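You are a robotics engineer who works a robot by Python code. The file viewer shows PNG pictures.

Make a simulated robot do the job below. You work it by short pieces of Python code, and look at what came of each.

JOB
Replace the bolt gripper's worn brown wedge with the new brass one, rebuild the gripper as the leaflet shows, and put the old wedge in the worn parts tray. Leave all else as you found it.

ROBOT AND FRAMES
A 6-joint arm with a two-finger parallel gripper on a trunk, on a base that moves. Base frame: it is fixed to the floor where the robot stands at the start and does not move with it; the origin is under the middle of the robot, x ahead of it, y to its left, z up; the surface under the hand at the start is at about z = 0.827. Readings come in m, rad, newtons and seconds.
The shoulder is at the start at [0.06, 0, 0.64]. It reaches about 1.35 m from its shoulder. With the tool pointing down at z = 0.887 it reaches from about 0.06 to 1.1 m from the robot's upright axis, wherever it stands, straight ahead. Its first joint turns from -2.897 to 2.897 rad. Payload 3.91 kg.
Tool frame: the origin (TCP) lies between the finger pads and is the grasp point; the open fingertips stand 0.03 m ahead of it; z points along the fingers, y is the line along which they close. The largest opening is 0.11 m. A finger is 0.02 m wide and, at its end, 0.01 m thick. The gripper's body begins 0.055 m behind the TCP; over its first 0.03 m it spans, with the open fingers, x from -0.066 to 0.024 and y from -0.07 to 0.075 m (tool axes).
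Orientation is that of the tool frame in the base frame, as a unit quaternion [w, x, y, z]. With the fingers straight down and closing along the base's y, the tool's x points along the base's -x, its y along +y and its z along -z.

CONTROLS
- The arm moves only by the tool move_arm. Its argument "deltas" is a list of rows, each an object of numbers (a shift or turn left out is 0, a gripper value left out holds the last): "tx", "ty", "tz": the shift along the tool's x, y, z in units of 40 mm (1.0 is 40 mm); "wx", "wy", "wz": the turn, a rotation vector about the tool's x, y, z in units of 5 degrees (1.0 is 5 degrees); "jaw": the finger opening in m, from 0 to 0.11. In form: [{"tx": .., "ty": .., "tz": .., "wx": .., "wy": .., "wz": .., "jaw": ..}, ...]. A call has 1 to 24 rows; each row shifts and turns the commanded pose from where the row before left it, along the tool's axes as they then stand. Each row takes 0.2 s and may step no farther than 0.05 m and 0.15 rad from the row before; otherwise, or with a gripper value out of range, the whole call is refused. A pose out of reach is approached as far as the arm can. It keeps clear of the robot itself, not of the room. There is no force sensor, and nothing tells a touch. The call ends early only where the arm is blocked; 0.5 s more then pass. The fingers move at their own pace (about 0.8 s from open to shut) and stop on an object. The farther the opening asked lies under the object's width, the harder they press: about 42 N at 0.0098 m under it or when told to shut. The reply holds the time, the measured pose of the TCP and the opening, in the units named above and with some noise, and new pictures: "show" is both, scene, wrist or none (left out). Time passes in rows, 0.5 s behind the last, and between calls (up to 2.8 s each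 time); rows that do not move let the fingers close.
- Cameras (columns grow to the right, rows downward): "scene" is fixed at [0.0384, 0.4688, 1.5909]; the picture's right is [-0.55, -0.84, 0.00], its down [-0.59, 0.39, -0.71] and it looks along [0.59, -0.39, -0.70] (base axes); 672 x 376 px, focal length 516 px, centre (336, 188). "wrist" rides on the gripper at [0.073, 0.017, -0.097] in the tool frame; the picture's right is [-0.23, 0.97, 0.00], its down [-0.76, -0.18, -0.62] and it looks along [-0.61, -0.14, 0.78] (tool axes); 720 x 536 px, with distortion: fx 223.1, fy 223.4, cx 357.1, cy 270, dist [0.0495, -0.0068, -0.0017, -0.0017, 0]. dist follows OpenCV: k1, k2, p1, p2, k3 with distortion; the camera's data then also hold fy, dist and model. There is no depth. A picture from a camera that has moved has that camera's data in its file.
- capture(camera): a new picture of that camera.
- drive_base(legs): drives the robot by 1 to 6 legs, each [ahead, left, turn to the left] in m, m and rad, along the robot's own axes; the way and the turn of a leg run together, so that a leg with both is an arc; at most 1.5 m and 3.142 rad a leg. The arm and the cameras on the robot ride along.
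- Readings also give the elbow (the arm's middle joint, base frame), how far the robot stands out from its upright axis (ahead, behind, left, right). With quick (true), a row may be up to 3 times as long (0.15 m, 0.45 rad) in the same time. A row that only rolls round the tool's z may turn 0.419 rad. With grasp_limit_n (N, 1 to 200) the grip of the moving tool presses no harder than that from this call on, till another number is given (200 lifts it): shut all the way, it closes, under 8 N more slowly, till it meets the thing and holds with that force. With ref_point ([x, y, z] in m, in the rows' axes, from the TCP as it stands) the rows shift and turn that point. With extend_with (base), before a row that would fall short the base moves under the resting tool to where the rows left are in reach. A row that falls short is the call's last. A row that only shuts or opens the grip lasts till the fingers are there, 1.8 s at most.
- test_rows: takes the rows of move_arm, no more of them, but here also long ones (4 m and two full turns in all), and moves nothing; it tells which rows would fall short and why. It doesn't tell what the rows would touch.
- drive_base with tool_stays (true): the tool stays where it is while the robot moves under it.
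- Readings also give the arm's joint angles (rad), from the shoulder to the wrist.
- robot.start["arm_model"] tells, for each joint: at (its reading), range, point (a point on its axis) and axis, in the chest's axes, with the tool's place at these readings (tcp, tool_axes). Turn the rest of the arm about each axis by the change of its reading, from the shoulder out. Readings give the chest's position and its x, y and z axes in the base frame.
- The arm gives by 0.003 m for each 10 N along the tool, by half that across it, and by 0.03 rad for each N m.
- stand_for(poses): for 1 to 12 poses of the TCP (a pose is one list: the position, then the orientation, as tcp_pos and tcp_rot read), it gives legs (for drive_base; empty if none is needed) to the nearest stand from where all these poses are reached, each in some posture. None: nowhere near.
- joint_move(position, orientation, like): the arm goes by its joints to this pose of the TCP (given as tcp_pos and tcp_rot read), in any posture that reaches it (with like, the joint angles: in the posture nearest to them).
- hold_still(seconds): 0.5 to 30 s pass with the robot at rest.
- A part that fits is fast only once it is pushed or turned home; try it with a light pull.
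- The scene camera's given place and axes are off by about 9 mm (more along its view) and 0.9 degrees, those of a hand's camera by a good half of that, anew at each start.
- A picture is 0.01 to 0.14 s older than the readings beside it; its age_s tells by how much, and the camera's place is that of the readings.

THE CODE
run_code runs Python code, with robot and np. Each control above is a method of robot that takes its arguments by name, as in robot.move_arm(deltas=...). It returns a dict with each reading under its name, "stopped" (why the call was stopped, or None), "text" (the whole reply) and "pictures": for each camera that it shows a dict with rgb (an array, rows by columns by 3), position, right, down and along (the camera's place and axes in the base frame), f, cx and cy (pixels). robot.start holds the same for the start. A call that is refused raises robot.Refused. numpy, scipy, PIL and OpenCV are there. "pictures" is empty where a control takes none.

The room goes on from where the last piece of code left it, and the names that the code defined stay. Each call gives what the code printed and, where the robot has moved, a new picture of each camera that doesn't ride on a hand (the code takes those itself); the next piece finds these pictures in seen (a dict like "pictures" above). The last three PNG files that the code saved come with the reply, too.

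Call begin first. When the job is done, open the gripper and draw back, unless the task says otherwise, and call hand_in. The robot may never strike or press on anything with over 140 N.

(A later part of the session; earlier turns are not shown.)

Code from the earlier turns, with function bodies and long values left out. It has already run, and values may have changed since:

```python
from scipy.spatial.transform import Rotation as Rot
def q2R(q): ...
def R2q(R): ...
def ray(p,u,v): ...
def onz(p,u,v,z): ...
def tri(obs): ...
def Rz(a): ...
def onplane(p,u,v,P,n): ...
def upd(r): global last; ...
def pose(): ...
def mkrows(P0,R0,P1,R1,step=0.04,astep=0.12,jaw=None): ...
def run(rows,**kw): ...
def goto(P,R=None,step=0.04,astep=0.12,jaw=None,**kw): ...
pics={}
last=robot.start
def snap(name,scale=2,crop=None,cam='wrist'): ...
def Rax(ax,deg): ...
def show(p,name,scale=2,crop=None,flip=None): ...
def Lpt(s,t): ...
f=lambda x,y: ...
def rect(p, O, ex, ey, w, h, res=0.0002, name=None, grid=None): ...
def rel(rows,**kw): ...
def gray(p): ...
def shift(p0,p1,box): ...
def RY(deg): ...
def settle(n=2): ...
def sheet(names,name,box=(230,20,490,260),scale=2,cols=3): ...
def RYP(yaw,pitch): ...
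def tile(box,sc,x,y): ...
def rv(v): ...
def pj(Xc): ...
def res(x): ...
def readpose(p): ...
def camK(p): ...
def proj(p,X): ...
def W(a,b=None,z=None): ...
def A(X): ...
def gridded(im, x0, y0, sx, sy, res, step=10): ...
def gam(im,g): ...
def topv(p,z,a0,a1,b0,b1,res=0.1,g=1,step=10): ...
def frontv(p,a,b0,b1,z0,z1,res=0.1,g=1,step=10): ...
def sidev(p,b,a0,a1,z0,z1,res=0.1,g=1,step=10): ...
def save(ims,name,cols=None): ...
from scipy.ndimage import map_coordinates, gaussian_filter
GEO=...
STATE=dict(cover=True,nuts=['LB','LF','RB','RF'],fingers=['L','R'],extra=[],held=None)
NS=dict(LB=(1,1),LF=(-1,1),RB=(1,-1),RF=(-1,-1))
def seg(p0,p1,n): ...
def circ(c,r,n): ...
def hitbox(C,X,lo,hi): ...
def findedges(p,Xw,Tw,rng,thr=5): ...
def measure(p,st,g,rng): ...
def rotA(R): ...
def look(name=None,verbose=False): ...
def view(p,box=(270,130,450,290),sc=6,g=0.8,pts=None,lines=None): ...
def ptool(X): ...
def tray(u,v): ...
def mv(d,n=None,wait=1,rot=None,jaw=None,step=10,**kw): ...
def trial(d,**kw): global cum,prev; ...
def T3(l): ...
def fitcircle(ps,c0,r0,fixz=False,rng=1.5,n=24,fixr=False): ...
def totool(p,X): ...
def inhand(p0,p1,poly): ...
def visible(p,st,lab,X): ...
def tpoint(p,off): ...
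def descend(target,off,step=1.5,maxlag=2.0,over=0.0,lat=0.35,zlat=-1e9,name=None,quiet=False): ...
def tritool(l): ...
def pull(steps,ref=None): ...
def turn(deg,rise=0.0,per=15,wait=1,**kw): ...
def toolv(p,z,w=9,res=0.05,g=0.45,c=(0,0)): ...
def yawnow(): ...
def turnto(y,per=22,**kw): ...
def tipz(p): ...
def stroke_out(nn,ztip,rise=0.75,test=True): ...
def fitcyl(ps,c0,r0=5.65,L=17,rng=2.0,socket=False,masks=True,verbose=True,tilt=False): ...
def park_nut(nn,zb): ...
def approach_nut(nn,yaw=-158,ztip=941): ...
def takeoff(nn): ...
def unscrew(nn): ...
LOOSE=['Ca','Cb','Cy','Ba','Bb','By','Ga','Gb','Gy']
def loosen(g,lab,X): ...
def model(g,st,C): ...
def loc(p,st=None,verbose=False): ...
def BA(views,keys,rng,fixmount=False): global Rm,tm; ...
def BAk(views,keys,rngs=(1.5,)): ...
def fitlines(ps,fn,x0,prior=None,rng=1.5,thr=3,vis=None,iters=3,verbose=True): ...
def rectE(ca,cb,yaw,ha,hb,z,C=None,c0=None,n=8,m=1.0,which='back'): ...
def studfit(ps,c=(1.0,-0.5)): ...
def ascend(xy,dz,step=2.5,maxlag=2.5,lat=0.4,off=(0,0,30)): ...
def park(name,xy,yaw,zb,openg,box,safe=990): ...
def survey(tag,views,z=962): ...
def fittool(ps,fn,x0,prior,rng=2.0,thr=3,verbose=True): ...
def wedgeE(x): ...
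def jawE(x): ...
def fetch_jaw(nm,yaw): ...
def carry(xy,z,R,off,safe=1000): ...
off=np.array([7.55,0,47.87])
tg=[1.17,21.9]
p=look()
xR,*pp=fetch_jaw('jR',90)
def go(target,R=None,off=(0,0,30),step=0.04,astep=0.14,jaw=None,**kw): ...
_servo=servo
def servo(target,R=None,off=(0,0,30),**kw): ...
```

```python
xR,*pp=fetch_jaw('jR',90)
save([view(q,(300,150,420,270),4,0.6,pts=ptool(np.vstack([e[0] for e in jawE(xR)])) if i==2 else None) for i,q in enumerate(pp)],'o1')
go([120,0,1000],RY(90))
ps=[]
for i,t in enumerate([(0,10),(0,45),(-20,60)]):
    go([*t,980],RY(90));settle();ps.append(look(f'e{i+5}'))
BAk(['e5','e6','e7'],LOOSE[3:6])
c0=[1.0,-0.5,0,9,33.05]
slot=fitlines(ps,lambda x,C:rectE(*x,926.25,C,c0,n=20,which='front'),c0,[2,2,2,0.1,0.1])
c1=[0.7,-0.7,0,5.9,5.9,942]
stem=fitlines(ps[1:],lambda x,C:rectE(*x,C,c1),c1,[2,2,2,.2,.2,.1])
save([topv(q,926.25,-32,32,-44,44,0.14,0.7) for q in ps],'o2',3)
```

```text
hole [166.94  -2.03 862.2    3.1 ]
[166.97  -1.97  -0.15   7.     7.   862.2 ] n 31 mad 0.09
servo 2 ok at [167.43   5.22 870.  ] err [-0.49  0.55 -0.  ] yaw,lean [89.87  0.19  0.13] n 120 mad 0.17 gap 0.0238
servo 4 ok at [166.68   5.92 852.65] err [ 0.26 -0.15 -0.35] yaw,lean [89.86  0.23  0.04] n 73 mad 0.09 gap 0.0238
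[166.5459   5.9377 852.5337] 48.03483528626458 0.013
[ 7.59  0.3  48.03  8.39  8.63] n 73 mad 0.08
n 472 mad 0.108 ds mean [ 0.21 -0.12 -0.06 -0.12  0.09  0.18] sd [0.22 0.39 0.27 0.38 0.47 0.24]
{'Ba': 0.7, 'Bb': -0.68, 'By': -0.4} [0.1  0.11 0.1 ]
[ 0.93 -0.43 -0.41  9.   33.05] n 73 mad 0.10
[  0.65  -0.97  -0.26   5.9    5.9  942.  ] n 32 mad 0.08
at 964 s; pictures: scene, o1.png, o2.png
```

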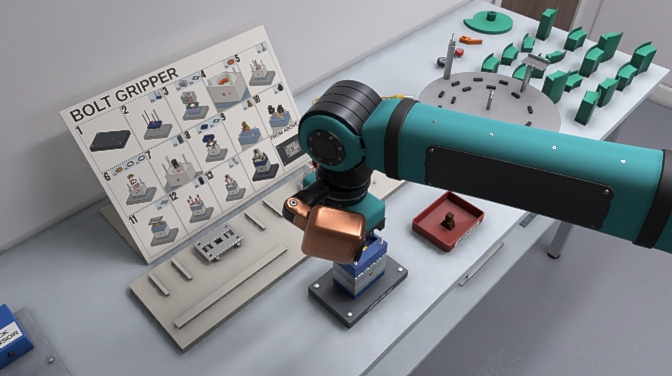

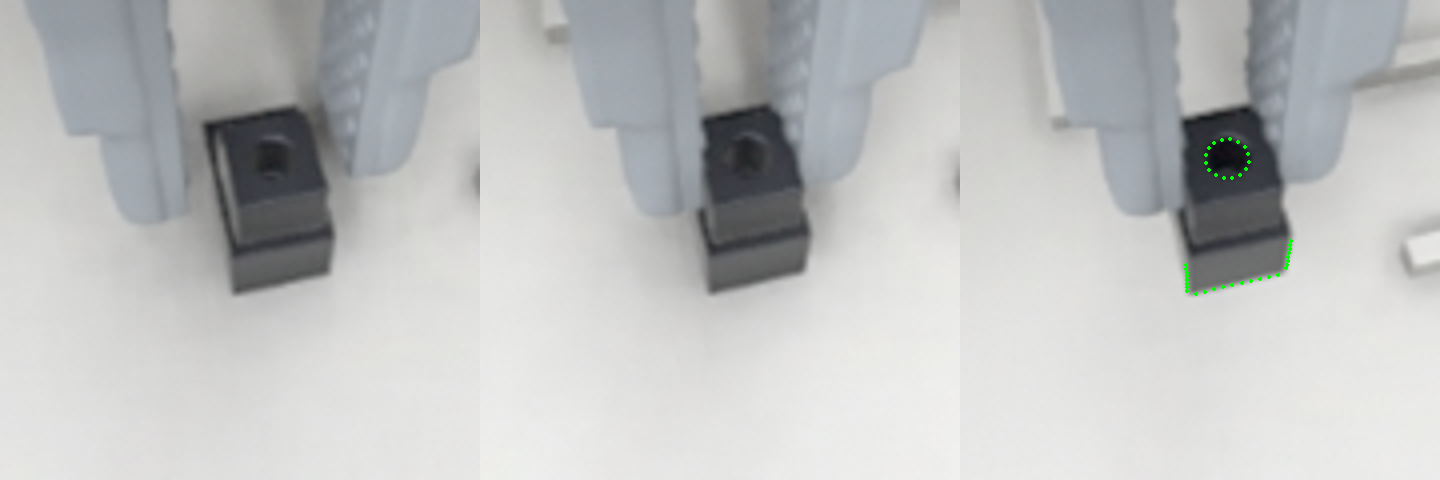

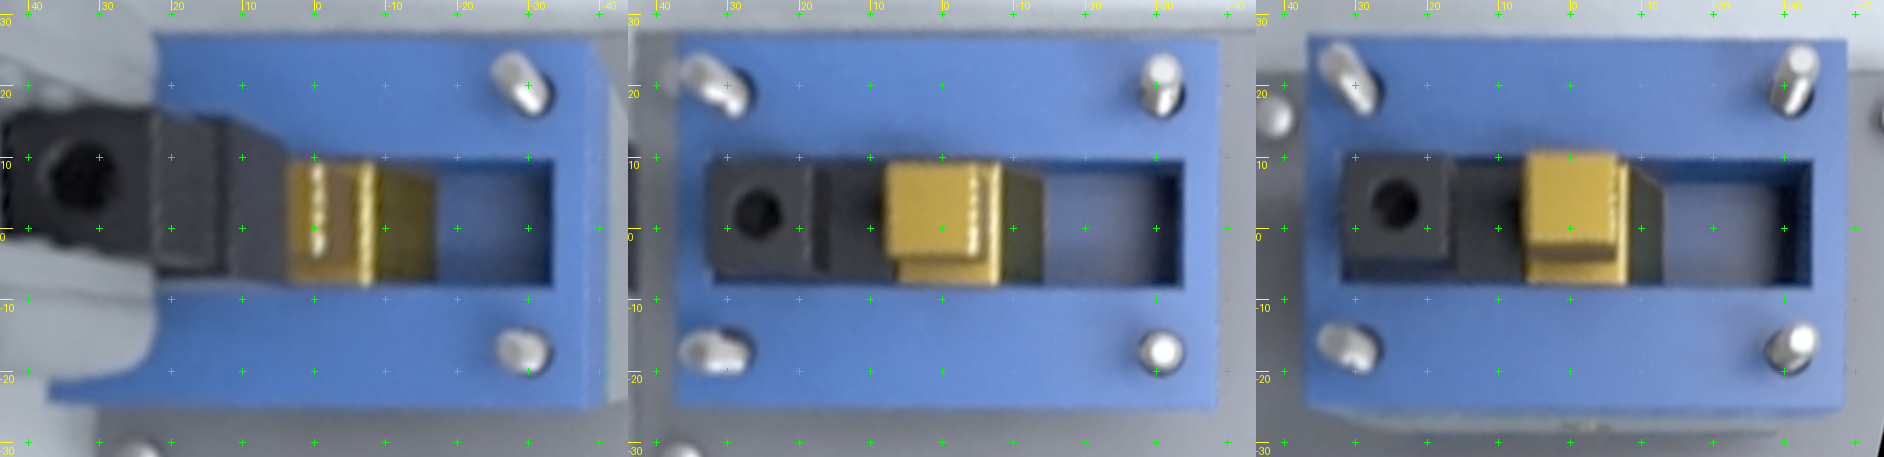

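```python
off=np.array([7.35,0.15,48.03]);tg=[0.75,-23.0]
go([*tg,955],RY(89.55),off=off);go([*tg,933],RY(89.55),off=off,step=0.01)
p=servo([*tg,927.8],RY(89.55),off=off,tol=0.4,ztol=0.8,maxit=10)
p,lag=descend([*tg,910.3],off,step=1.5,maxlag=1.8,over=1.0)
save(view(p,(300,150,420,270),6,0.7),'o1')
```

```text
servo 10 NOT OK at [  0.54 -22.39 927.93] err [ 0.21 -0.61 -0.13] yaw,lean [89.43  0.03 -0.07] n 171 mad 0.10 gap 0.013
1.6,-22.3,926.7(+0.3) | 1.1,-23.9,925.7(+0.7) | 0.7,-22.4,924.3(+0.8) | 0.5,-22.9,921.6(-0.3) | 0.5,-23.0,920.7(+0.3) | 1.1,-23.0,919.3(+0.4) | 0.7,-22.9,918.1(+0.7) | 1.1,-23.1,915.8(-0.1) | 0.8,-23.1,914.6(+0.2) | 0.5,-22.9,913.6(+0.7) | 0.7,-23.7,912.3(+0.9) | 1.4,-23.7,910.9(+1.0) | 1.5,-23.5,911.0(+1.7) lean [89.38 -0.05 -0.17] n 174 sd [0.11 0.2  0.18]
at 983 s; pictures: scene, o1.png
```

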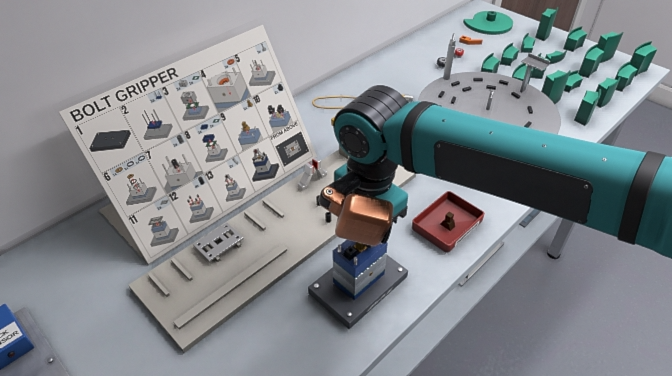

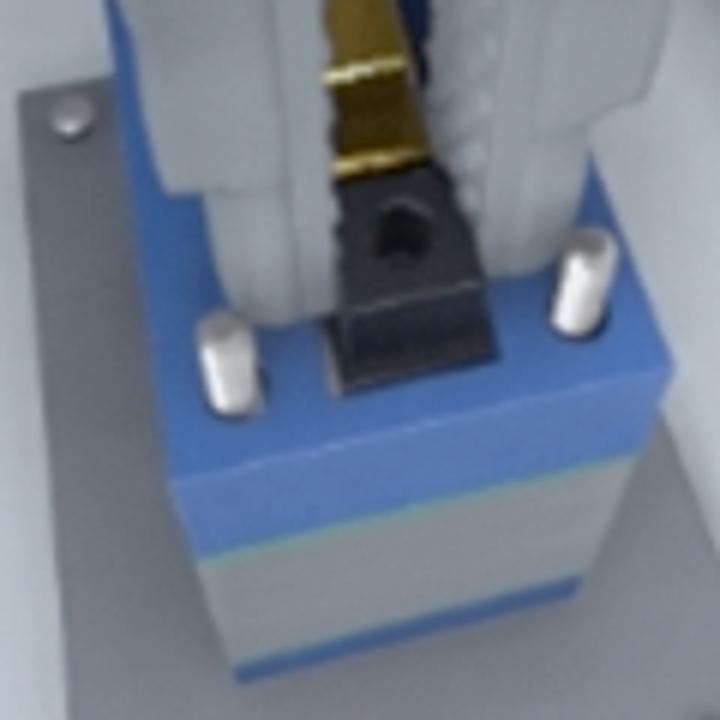

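```python
mv([-0.3,0,1.9],wait=2)
for i in range(6):
    p=look();X=tpoint(p,off);print(X.round(2),end=' ')
    e=np.array([0.7,-23.5])-X[:2]
    if abs(e[0])<0.25 and abs(e[1])<0.5: break
    mv([e[0]*0.5,e[1]*0.5,0],wait=2)
run([{'jaw':0.017}]*2+[{'jaw':0.02}]*2);STATE['held']=None
STATE['extra']['jaws']=([-10,-34,926],[11,34,943])
out,lag=ascend([0.8,-15.8],16,step=4,maxlag=3)
mv([0,0,18],step=9);run([{'jaw':0.08}]*2)
def topsurvey(tag):
    ps=survey(tag,[(90,0),(90,50),(0,0),(0,50),(-90,50),(-90,0),(-160,0)])
    r={}
    print('jawR',x:=fitcircle(ps,[0.8,-23.6,938.3],3.25));r['R']=x[0];print('jawL',x:=fitcircle(ps,[0.8,22.6,938.3],3.25));r['L']=x[0]
    c1=[0.7,-0.7,0,6,6,942];r['stem']=fitlines(ps,lambda x,C:rectE(*x,C,c1),c1)
    for b in(-23.6,22.6):
        c2=[0.8,b,0,7,7,938];r[b]=fitlines(ps,lambda x,C:rectE(*x,C,c2),c2,[2,2,2,0.1,0.1,1])
    r['stud']=studfit(ps,(0.7,0));return ps,r
ps,TS=topsurvey('t')
save([topv(q,938,-32,32,-44,44,0.14,0.55) for q in ps[:6]],'o1',3)
```

```text
[  0.9  -23.4  911.44] 1.4,-15.4,934.0(+0.1) | 0.4,-16.0,937.8(+0.2) | 0.7,-15.3,941.0(+1.1) | 0.4,-15.5,945.9(+0.1) gap 0.0202
n 1225 mad 0.129 ds mean [ 0.23  0.03  0.08 -0.03  0.32 -0.  ] sd [0.42 0.39 0.48 0.49 0.49 0.45]
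{'Ba': 0.77, 'Bb': -0.63, 'By': -0.23, 'Ga': 0.49, 'Gb': -0.59, 'Gy': -0.08} [0.06 0.07 0.06 0.11 0.1  0.13]
jawR (array([  0.44, -23.72, 938.54,   3.3 ]), np.float64(0.15))
jawL (array([  0.61,  22.66, 938.53,   3.25]), np.float64(0.2))
[  0.99  -0.64   0.37   5.75   5.72 942.38] n 111 mad 0.26
[  0.59 -23.69  -0.22   7.35   6.94 938.02] n 115 mad 0.17
[  0.9   22.82  -0.23   7.31   7.04 937.64] n 122 mad 0.18
LB [19.23 29.89  2.21] n 38 mad 0.09
LF [-17.23  29.87   2.52] n 23 mad 0.05
RB [ 18.75 -30.44   2.16] n 54 mad 0.18
RF [-17.34 -30.     2.45] n 45 mad 0.21
at 1004 s; pictures: scene, o1.png
```

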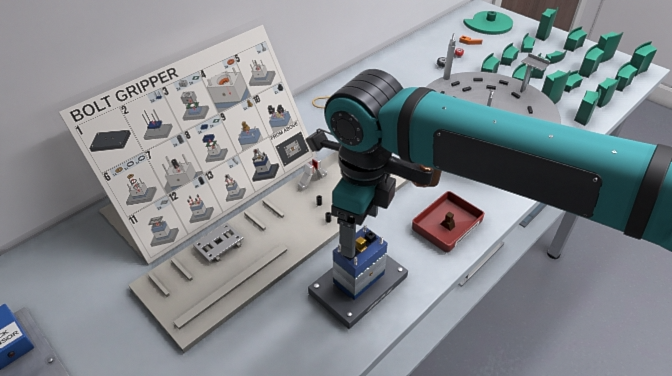

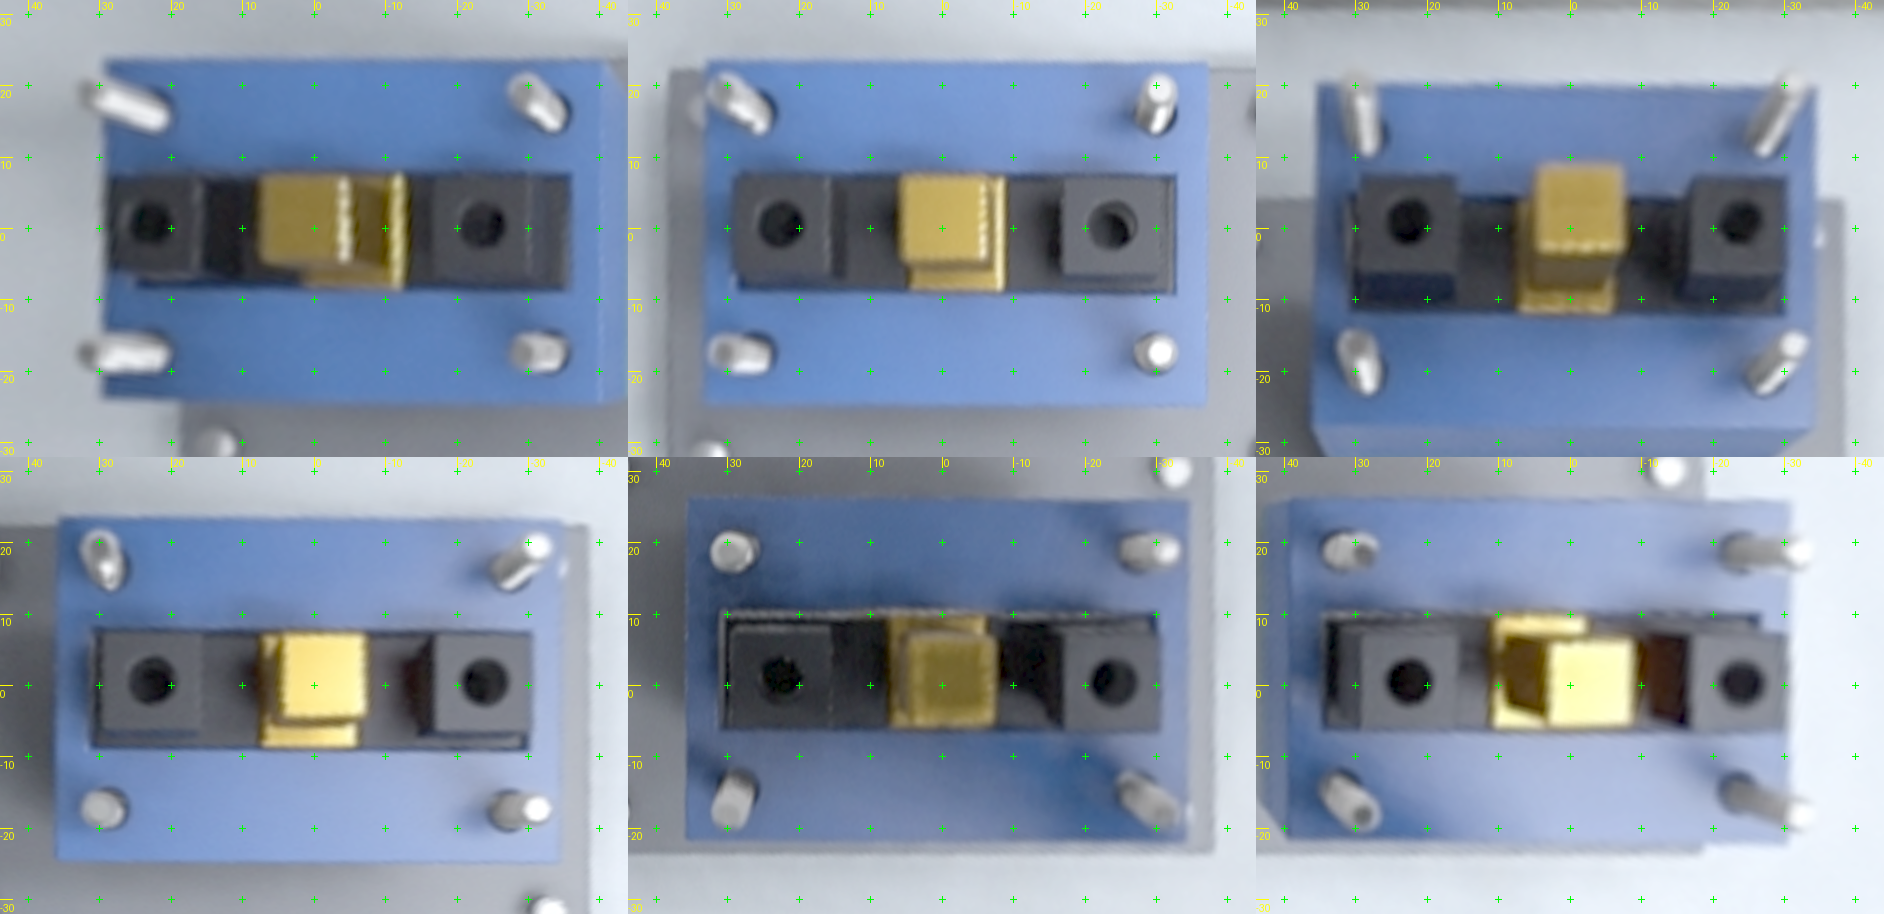

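```python
def covE(x):
    cx,cy,yaw,zt,pit=x;R=Rz(np.radians(yaw))@Rax([0,1,0],pit);E=[]
    for sx in(-1,1):
        for sy in(-1,1):
            X,T=circ([sx*30,sy*18,0],3.3,20);m=X[:,0]-sx*30>-0.5;E.append((X[m],T[m]))
    E+=[seg([-38,-22,0],[-38,22,0],12),seg([14,26,0],[36,26,0],8),seg([14,-26,0],[36,-26,0],8),seg([-36,-26,0],[-22,-26,0],6),seg([-36,26,0],[-25,26,0],4)]
    return [(X@R.T+[cx,cy,zt],T@R.T) for X,T in E]
xC0=fittool([pics['cov_up'],pics['cov_park_grip']],covE,[-0.8,0,0,26.4,0],[2,2,2,1,1])
t0=tipz(pics['cov_park_grip']);print(t0)
go([0,0,990]);turnto(90);go([t0[0],t0[1],990],RY(90),jaw=0.066);go([t0[0],t0[1],870],RY(90),step=0.03);settle();pa=look()
c1=[236.3,126,0,26,38,847.1];y=fitlines([pa,pics['cov_park_up']],lambda x,C:rectE(*x,C,c1,n=20),c1,[2,2,3,0.1,0.1,0.1])
tg=[y[0],y[1]];Ry=RY(90+y[2])
servo([*tg,858],Ry,tol=0.8,ztol=1.5,maxit=5);mv([0,0,-13],step=5)
p=servo([*tg,842.2],Ry,tol=0.5,ztol=0.6,name='cov_re_open')
run([{'jaw':0.056}]*2+[{'jaw':0.04}]*3);pg=look('cov_re_grip');print(tipz(pg),pg['gap'],totool(pg,[*tg,842.4]))
STATE['held']=([-41,-29,22],[41,29,34]);STATE['extra'].pop('cover')
mv([0,0,10],step=4);mv([0,0,25],step=10,wait=2);pu=look('cov_re_up')
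xC=fittool([pu,pg],covE,[0,0,0,totool(pg,[*tg,847.1])[2],0],[2,2,2,1,1])
save(view(pu,(260,150,460,290),6,0.8,pts=ptool(np.vstack([e[0] for e in covE(xC)]))),'o1')
```

```text
[-1.12  0.1   0.09 26.46  0.13] n 146 mad 0.15
[236.4509 125.2468 843.4696]
[235.88 125.94  -0.37  25.86  38.   847.09] n 81 mad 0.15
servo 4 ok at [235.96 125.71 858.54] err [-0.08  0.23 -0.54] yaw,lean [89.76  0.14 -0.08] n 43 mad 0.06 gap 0.0663
servo 5 ok at [236.01 125.64 842.34] err [-0.13  0.3  -0.14] yaw,lean [89.78  0.1  -0.04] n 37 mad 0.06 gap 0.0663
[236.7618 125.5359 842.52  ] 0.0515 [-0.4045  0.8862 30.119 ]
[-0.76  0.16 -0.04 25.34  0.1 ] n 137 mad 0.15
at 1024 s; pictures: scene, o1.png
```

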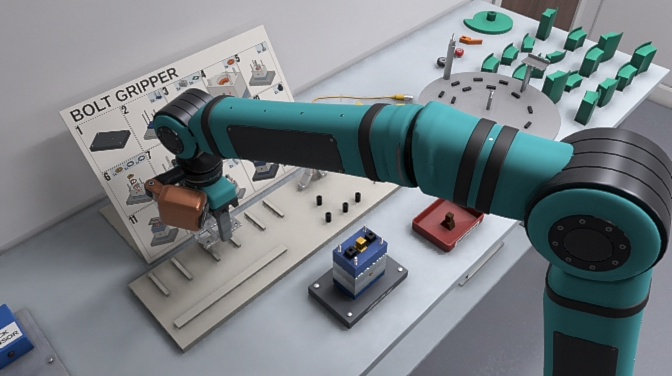

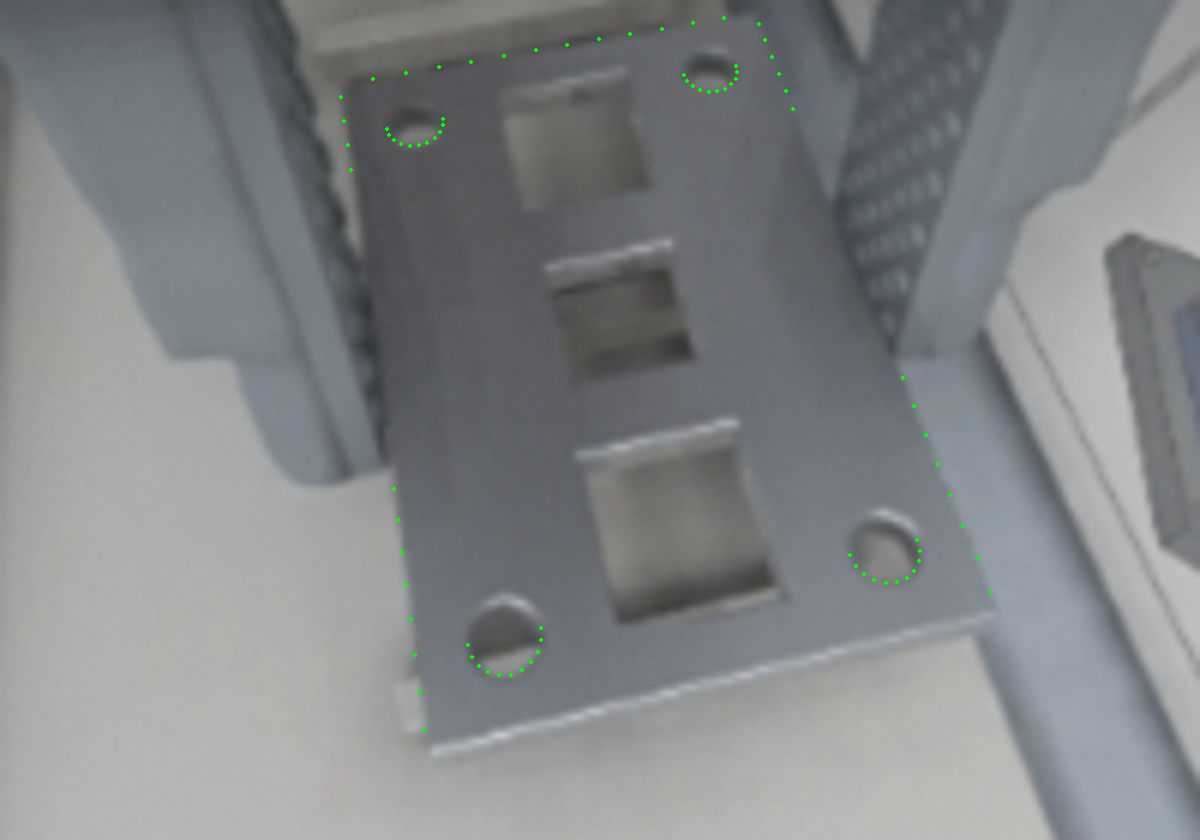

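```python
offC=np.array([-0.55,0.1,30.0]);tg=[0.75,-0.4];Rc_=RY(89.85)
carry(tg,948,Rc_,offC)
p=servo([*tg,944],Rc_,off=offC,tol=0.35,ztol=0.8,rtol=0.3,maxit=10)
p,lag=descend([*tg,926.25],offC,step=1.2,maxlag=1.7,over=0.5)
save(view(p,(260,130,460,290),6,0.8),'o1')
```

```text
servo 8 ok at [  0.57  -0.43 943.9 ] err [0.18 0.03 0.1 ] yaw,lean [89.74  0.23 -0.13] n 180 mad 0.08 gap 0.0515
0.6,-0.4,943.9(+1.2) | 0.6,-0.2,941.8(+0.3) | 0.8,-0.8,940.4(+0.1) | 0.3,-0.7,940.0(+0.9) | 0.5,0.0,937.5(-0.4) | 0.8,-0.6,936.1(-0.6) | 0.8,-0.6,936.1(+0.6) | 1.2,0.2,933.7(-0.6) | 0.7,0.2,932.4(-0.7) | 0.3,0.2,932.0(+0.1) | 0.7,-0.5,930.4(-0.3) | 0.8,-0.7,928.8(-0.7) | 0.4,-0.7,927.7(-0.6) | 0.4,-0.7,927.6(+0.5) | 0.7,-0.8,926.8(+0.9) | 0.8,-0.6,926.8(+1.1) lean [89.79 -0.01  0.01] n 165 sd [0.11 0.12 0.2 ]
at 1047 s; pictures: scene, o1.png
```

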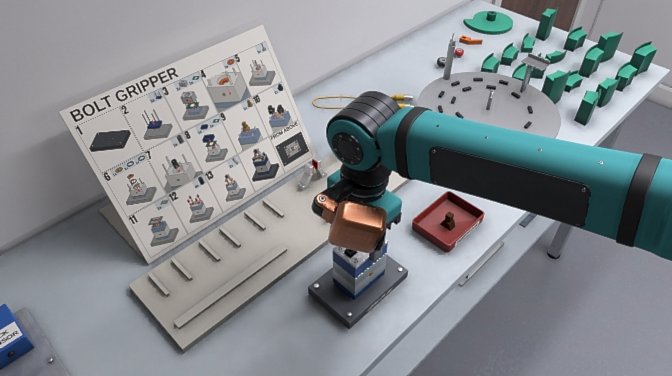

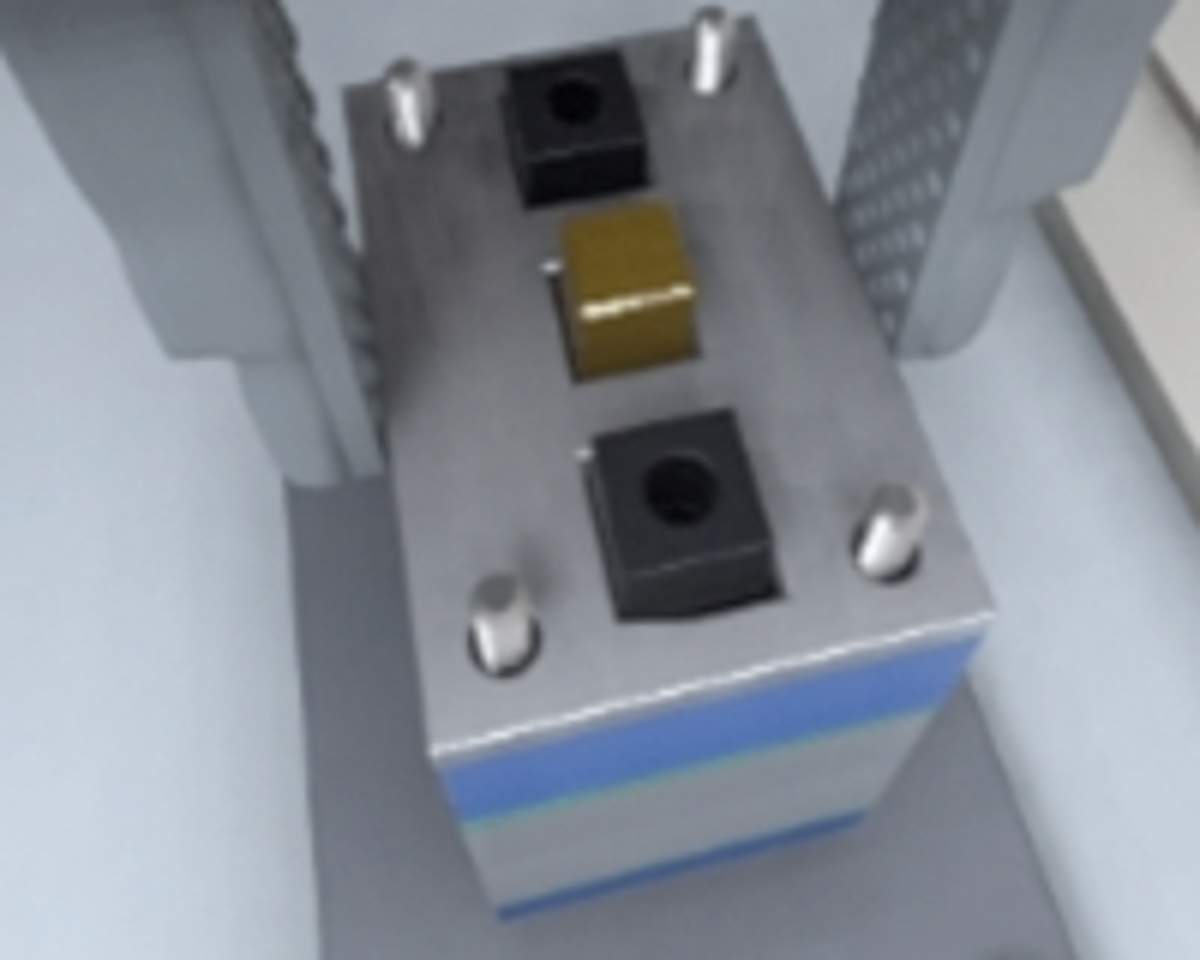

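```python
mv([0,0,0.8],wait=2)
run([{'jaw':0.056}]*2+[{'jaw':0.07}]*2);STATE['held']=None;STATE['cover']=True
mv([0,0,34],step=9)
GEO.update(Ca=0.5,Cb=-0.6,Cy=-0.15)
ps=survey('u',[(90,0),(90,50),(0,0),(0,50),(-90,50),(-90,0),(-160,0)])
STUD=studfit(ps,(0.7,0))
c1=[0.7,-0.6,0,25.9,38,930.8];fitlines(ps,lambda x,C:rectE(*x,C,c1,n=20),c1,[2,2,2,0.1,0.1,1])
save([topv(q,930.8,-32,32,-44,44,0.14,0.7) for q in ps[:6]],'o1',3)
go([0,0,990]);turnto(-90);go([150,-100,990],RY(-90));ns_=[]
for i,y in enumerate((-90,0,90)):
    go([150,-100,900],RY(y),step=0.03);settle();ns_.append(look(f'nn{i}',True))
NP={}
for nn,c in dict(RF=(137.5,-60),RB=(133.2,-101.3),LF=(135.3,-139),LB=(182.3,-78.6)).items():
    NP[nn]=fitcyl(ns_,[*c,854.3])[:3]
```

```text
n 1231 mad 0.134 ds mean [ 0.16 -0.02  0.1   0.03  0.15 -0.03] sd [0.3  0.6  0.39 0.43 0.34 0.37]
{'Ca': 0.69, 'Cb': -0.37, 'Cy': -0.18, 'Ba': 0.69, 'Bb': -0.56, 'By': -0.3, 'Ga': 0.45, 'Gb': -0.6, 'Gy': -0.05} [0.06 0.08 0.05 0.15 0.12 0.26 0.12 0.11 0.13]
LB [18.14 29.74  2.59] n 33 mad 0.19
LF [-17.39  29.81   2.4 ] n 37 mad 0.12
RB [ 18.86 -29.61   2.49] n 40 mad 0.21
RF [-17.17 -30.5    2.73] n 45 mad 0.33
[  0.97  -0.25  -0.19  25.82  37.98 931.01] n 444 mad 0.13
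loc n 171 mad 0.11 sd [0.13 0.08 0.08] corr [-0.28  0.19  0.09  0.44 -0.09 -0.9 ] loose [ 0.69 -0.41 -0.21  0.47 -0.48 -0.41  0.11 -0.85  0.03]
TCP [150.09 -99.02 928.05] yaw,lean [-90.03   0.13  -0.21] gap 0.0696
loc n 40 mad 0.05 sd [0.54 0.26 0.14] corr [ 0.3   0.11 -0.13 -0.    0.02 -0.62] loose [ 0.69 -0.37 -0.18  0.69 -0.56 -0.3   0.45 -0.6  -0.05]
TCP [150.06 -98.72 929.75] yaw,lean [-0.43 -0.   -0.17] gap 0.0696
loc n 136 mad 0.07 sd [0.11 0.11 0.07] corr [ 0.2   0.18  0.01 -0.89  0.01 -0.03] loose [ 0.69 -0.37 -0.18  0.69 -0.56 -0.3   0.42 -0.6  -0.3 ]
TCP [ 149.   -100.61  928.82] yaw,lean [90.28  0.18 -0.17] gap 0.0696
nut top [137.58 -59.72 854.11] r 5.64 lean [ 0. -0.] n 70 mad 0.11
nut top [ 132.66 -101.19  854.38] r 5.65 lean [ 0. -0.] n 82 mad 0.13
nut top [ 135.02 -138.18  854.41] r 5.67 lean [ 0. -0.] n 71 mad 0.12
nut top [182.34 -77.96 854.43] r 5.64 lean [ 0. -0.] n 71 mad 0.11
at 1077 s; pictures: scene, o1.png
```

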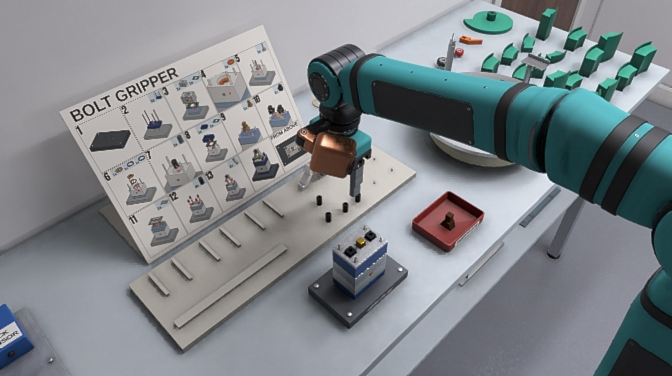

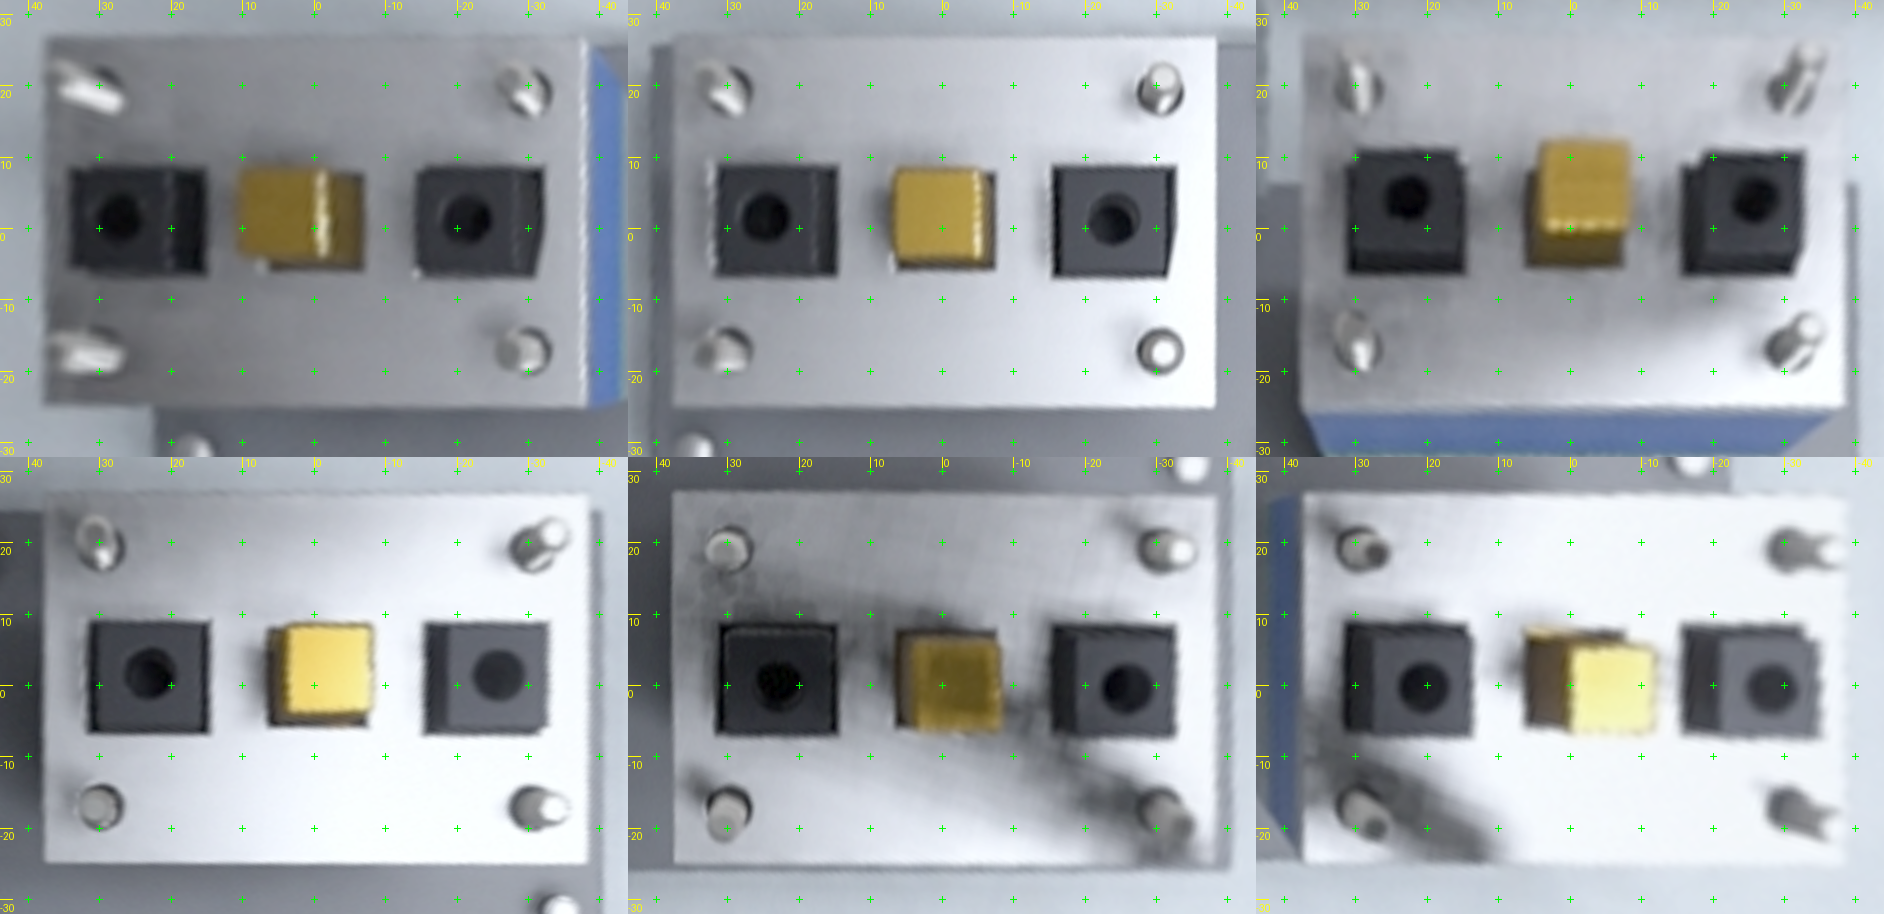

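```python
def nutE(x):
    xb,xt,cy,zb=x;th=np.linspace(-0.9,0.9,11)+0.15;T=np.c_[-np.sin(th),np.cos(th),0*th];th2=np.pi+np.linspace(-0.55,0.55,9)+0.2
    return [(np.array([xb,cy,zb])+5.6*np.c_[np.cos(th),np.sin(th),0*th],T),(np.array([xt,cy,zb-20])+5.6*np.c_[np.cos(th2),np.sin(th2),0*th2],np.c_[-np.sin(th2),np.cos(th2),0*th2])]
def fetch_nut(nn):
    c=NP[nn];P=tipz(look())
    if np.hypot(*(P[:2]-c[:2]))>90:
        go([P[0],P[1],max(P[2],985)],step=0.03,jaw=0.022);turnto(90);go([c[0],c[1],985],RY(90))
    go([c[0],c[1],868],RY(90),step=0.03,jaw=0.022)
    servo([c[0],c[1],864],RY(90),tol=0.9,ztol=1.5,maxit=5);mv([0,0,-19],step=6)
    p=servo([c[0],c[1],844.6],RY(90),tol=0.4,ztol=0.7,rtol=0.3,maxit=14)
    run([{'jaw':0.015}]*2+[{'jaw':0.0}]*3);pg=look('n_grip');o=totool(pg,[c[0],c[1],834.45]);print('expected',o.round(2),pg['gap'])
    STATE['held']=([-8,-8,17],[8,8,43]);STATE['extra'].pop('n'+nn)
    mv([0,0,10],step=4);mv([0,0,25],step=10,wait=2);pu=look('n_up')
    x=fittool([pu],nutE,[o[0],o[0],0,o[2]],[2,2,0.3,0.05]);return o,x,pu
def studxy(nn): return np.array([NS[nn][0]*18+0.75,NS[nn][1]*30-0.1])
o,x,pu=fetch_nut('RF')
save(view(pu,(330,190,400,260),10,0.6,pts=ptool(np.vstack([e[0] for e in nutE(x)]))),'o1')
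```

```text
servo 2 ok at [138.16 -59.76 863.63] err [-0.58  0.04  0.37] yaw,lean [90.24  0.   -0.16] n 103 mad 0.09 gap 0.0222
servo 2 ok at [137.69 -59.76 844.6 ] err [-0.12  0.04 -0.  ] yaw,lean [89.84  0.17  0.01] n 61 mad 0.07 gap 0.0222
expected [ 0.36 -0.17 40.38] 0.0108
[-0.29  0.08  0.13 40.38] n 20 mad 0.06
at 1086 s; pictures: scene, o1.png
```

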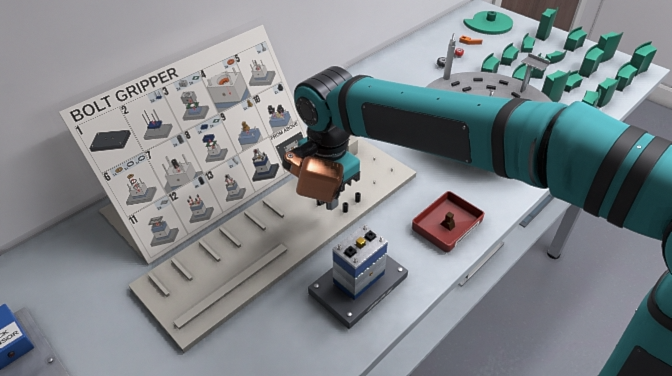

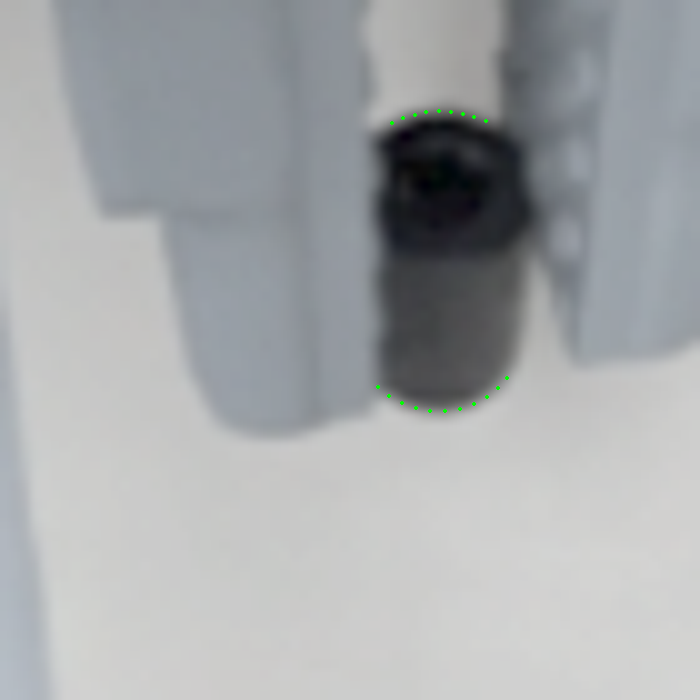

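```python
def seat_nut(nn,o,x):
    off=np.array([(x[0]+x[1])/2,0.05,o[2]]);tg=studxy(nn)
    P=tipz(look());go([P[0],P[1],985],step=0.03);go([*tg,975],RY(90),off=off);turnto(166);go([*tg,948],RY(166),off=off,step=0.012)
    p=servo([*tg,943],RY(166),off=off,tol=0.35,ztol=0.8,rtol=0.3,maxit=12)
    p,lag=descend([*tg,931],off,step=1.2,maxlag=1.6,over=0)
    return off,p,lag
off,p,lag=seat_nut('RF',o,x)
save(view(p,(300,160,420,270),6,0.6),'o1')
```

```text
servo 9 ok at [-17.21 -30.19 943.04] err [-0.04  0.09 -0.04] yaw,lean [166.11   0.15   0.07] n 141 mad 0.08 gap 0.0108
-17.7,-30.3,940.9(-0.9) | -17.5,-29.5,941.0(+0.4) | -17.9,-29.6,939.9(+0.4) | -17.0,-29.7,939.0(+0.7) | -17.3,-30.4,938.0(+0.9) | -17.7,-30.3,935.9(+0.0) | -17.0,-30.2,934.8(+0.1) | -17.0,-30.1,933.6(+0.1) | -17.5,-30.1,933.2(+1.0) | -17.5,-30.1,933.2(+2.1) | LAG lean [166.1    0.26   0.22] n 140 sd [0.14 0.15 0.22]
at 1105 s; pictures: scene, o1.png
```

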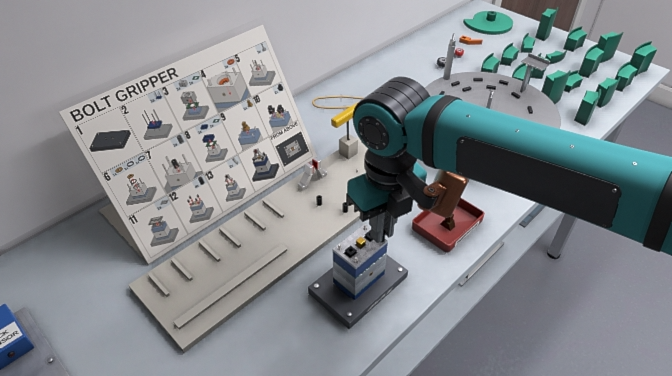

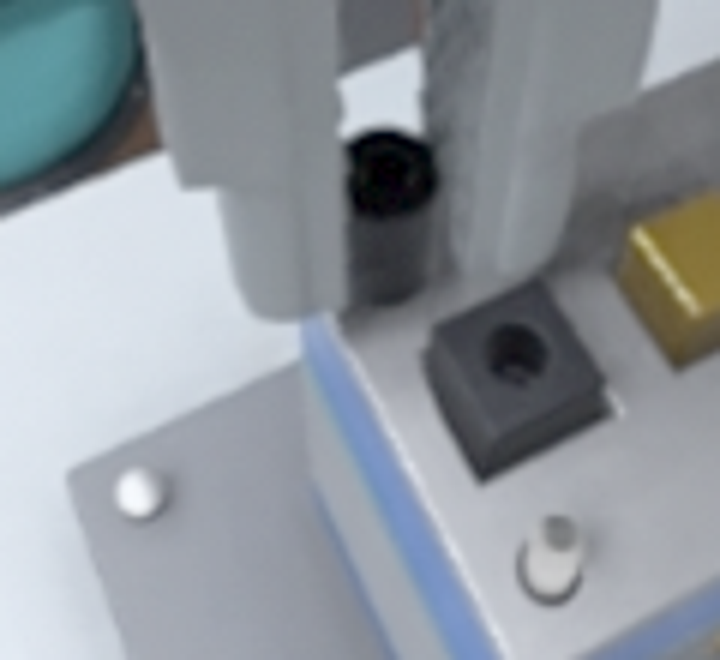

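```python
def wrap(a): return (a+180)%360-180
def screw_seg(total,drop,nseg=4):
    p=look();y0=rotA(p['T'][1])[0];c=0;log=[f'z {tipz(p)[2]:.2f}']
    for i in range(nseg):
        turn(-total/nseg,-drop/nseg,per=14,wait=2);c-=total/nseg;p=look();X=tipz(p)
        log.append(f'lag {wrap(rotA(p["T"][1])[0]-y0-c):+.2f} z {X[2]:.2f}')
    print(' | '.join(log),'xy',X[:2].round(1),'gap',p['gap']);return p
mv([0,0,0.6],wait=1)
p=screw_seg(324,0.7)
z0=tipz(p)[2];mv([0,0,4],wait=2);p=look();print('pull',tipz(p)[2]-z0);mv([0,0,-2.6],wait=1)
```

```text
z 943.54 | lag +0.21 z 943.65 | lag -0.02 z 943.13 | lag +0.18 z 942.91 | lag +0.10 z 942.72 xy [-17.5 -30.3] gap 0.0108
pull -0.08010915318516254
at 1114 s; pictures: scene
```

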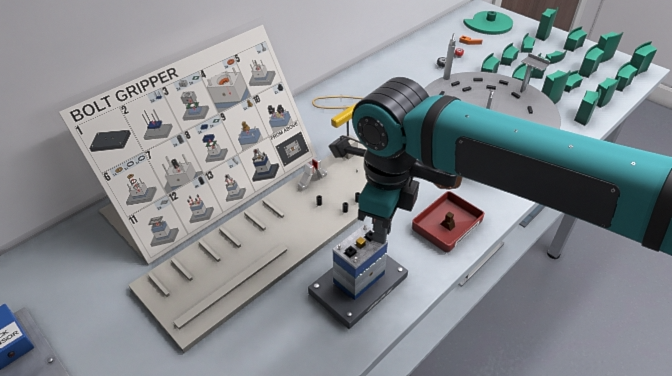

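```python
def stroke_in(nn,ztip,drop=0.7,nseg=4,total=320):
    run([{'jaw':0.02}]*3);STATE['held']=None
    STATE['extra']['n'+nn]=([NS[nn][0]*18-7,NS[nn][1]*30-7,931],[NS[nn][0]*18+8,NS[nn][1]*30+7,957])
    turnto(168)
    p0=servo([*studxy(nn),ztip],RY(168),tol=0.6,ztol=0.8,rtol=0.6,maxit=4,verbose=False,name='s_open')
    turn(-3,wait=1)
    run([{'jaw':0.0}]*3)
    return screw_seg(total,drop,nseg)
zt=942.6
for i in range(3):
    p=stroke_in('RF',zt,nseg=4 if i<1 else 8);zt-=0.7
```

```text
z 943.49 | lag -0.25 z 943.54 | lag -0.25 z 943.12 | lag -0.24 z 942.91 | lag -0.17 z 942.79 xy [-17.2 -30.2] gap 0.0109
z 942.46 | lag +0.21 z 942.77 | lag -0.16 z 942.78 | lag -0.19 z 942.11 | lag -0.10 z 942.00 | lag +0.08 z 942.06 | lag +0.10 z 941.92 | lag +0.15 z 941.97 | lag +0.11 z 941.76 xy [-17.5 -30.2] gap 0.0106
z 941.99 | lag -0.18 z 942.16 | lag -0.27 z 942.15 | lag -0.10 z 941.88 | lag +0.12 z 941.70 | lag +0.04 z 942.02 | lag +0.15 z 941.37 | lag +0.10 z 941.87 | lag +0.02 z 941.68 xy [-16.9 -30.2] gap 0.0111
at 1161 s; pictures: scene
```

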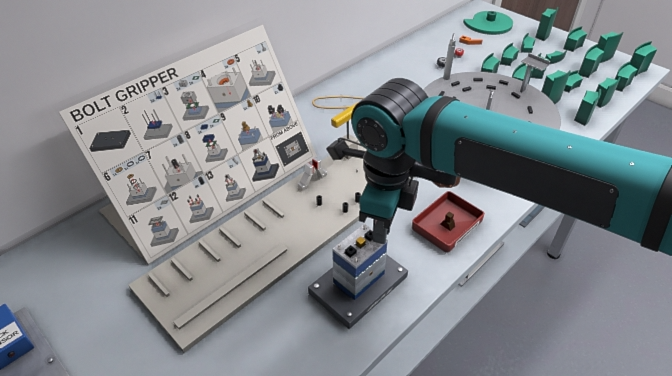

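```python
p=stroke_in('RF',941.0,drop=0.2,nseg=10)
def nutheights(nns):
    if last['finger_gap']<0.016: run([{'jaw':0.02}]*3)
    STATE['held']=None
    P=tipz(look());mv([0,0,966-P[2]],step=8);run([{'jaw':0.09}]*3)
    c=np.mean([studxy(n) for n in nns],0);ps=[]
    ys=(-155,-70,20,110,165);ys=ys if yawnow()<0 else ys[::-1]
    for y in ys:
        turnto(y);go([*c,966],RY(y));settle(1);ps.append(look(f'h{y}'))
    return ps,{nn:fitcyl(ps,[*studxy(nn),950.8]) for nn in nns}
ps,H=nutheights(['RF'])
```

```text
z 941.37 | lag -0.05 z 941.70 | lag +0.07 z 941.80 | lag -0.08 z 941.51 | lag -0.00 z 941.33 | lag +0.26 z 941.13 | lag +0.13 z 941.29 | lag -0.30 z 941.61 | lag +0.19 z 942.01 | lag -0.23 z 942.16 | lag -0.07 z 942.10 xy [-17.2 -29.9] gap 0.0107
nut top [-18.13 -29.64 950.78] r 5.63 lean [-0. -0.] n 126 mad 0.12
at 1193 s; pictures: scene
```

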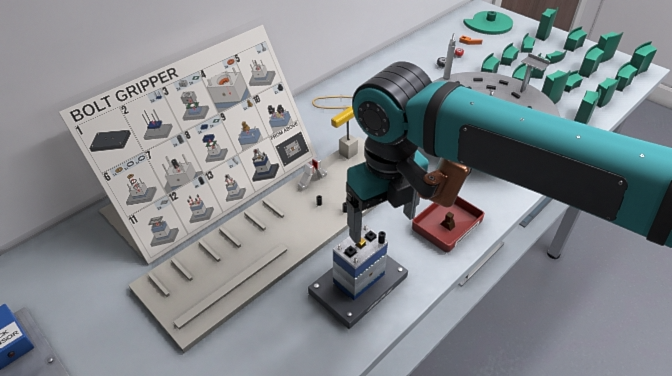

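```python
def closeup(nn,name):
    c=studxy(nn);t=[c[0]+66,c[1]-17]
    P=tipz(look())
    if P[2]<960 and P[0]<45: mv([0,0,966-P[2]],step=8)
    run([{'jaw':0.03}]);turnto(0)
    go([*t,max(P[2],966) if P[0]<45 else P[2]],RY(0),jaw=0.03);go([*t,905],RY(0),step=0.025);settle(2);return look(name)
def hexang(p,nn,z=950.5,c=None):
    if c is None:
        c,_=fitcircle([p],[*studxy(nn),z],5.65,fixz=True,rng=4,n=36);c,_=fitcircle([p],c[:3],c[3],fixz=True,rng=2,n=36)
    th=np.linspace(0,2*np.pi,120,endpoint=False);rr=np.linspace(2.2,3.3,12);g=gray(p)
    X=np.array([[c[0]+r*np.cos(t),c[1]+r*np.sin(t),z] for t in th for r in rr]);uv=proj(p,W(X))
    v=np.log(map_coordinates(g,[uv[:,1],uv[:,0]],order=3).clip(0)+5).reshape(120,12).mean(1);h=(v*np.exp(6j*th)).mean()
    return np.round((np.degrees(np.angle(-h))/6)%60,1),np.round(abs(h),3),np.round(c,2)
p1=closeup('RF','hx1');print(hexang(p1,'RF'))
def regrip(nn,yaw=60,ztip=941):
    P=tipz(look());go([P[0],P[1],966],step=0.025,jaw=0.021);go([*studxy(nn),966],RY(0));turnto(yaw+3)
    servo([*studxy(nn),958],RY(yaw+3),tol=1,ztol=2,maxit=4,verbose=False);mv([0,0,ztip-958],step=6)
    servo([*studxy(nn),ztip],RY(yaw+3),tol=0.6,maxit=4,verbose=False);turn(-3);run([{'jaw':0.0}]*3)
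regrip('RF');screw_seg(30,0,6);run([{'jaw':0.021}]*3)
p2=closeup('RF','hx2');print(hexang(p2,'RF'))
save([topv(q,950.5,-27,-7,-40,-20,0.03,0.5,5) for q in (p1,p2)],'o1')
```

```text
(np.float64(0.3), np.float64(0.013), array([-18.19, -29.59, 950.5 ,   5.86]))
z 940.89 | lag -0.01 z 940.79 | lag +0.01 z 940.91 | lag +0.16 z 941.12 | lag +0.19 z 940.98 | lag +0.24 z 941.05 | lag +0.27 z 940.91 xy [-17.7 -29.2] gap 0.011
(np.float64(24.0), np.float64(0.028), array([-18.44, -29.63, 950.5 ,   5.86]))
at 1218 s; pictures: scene, o1.png
```

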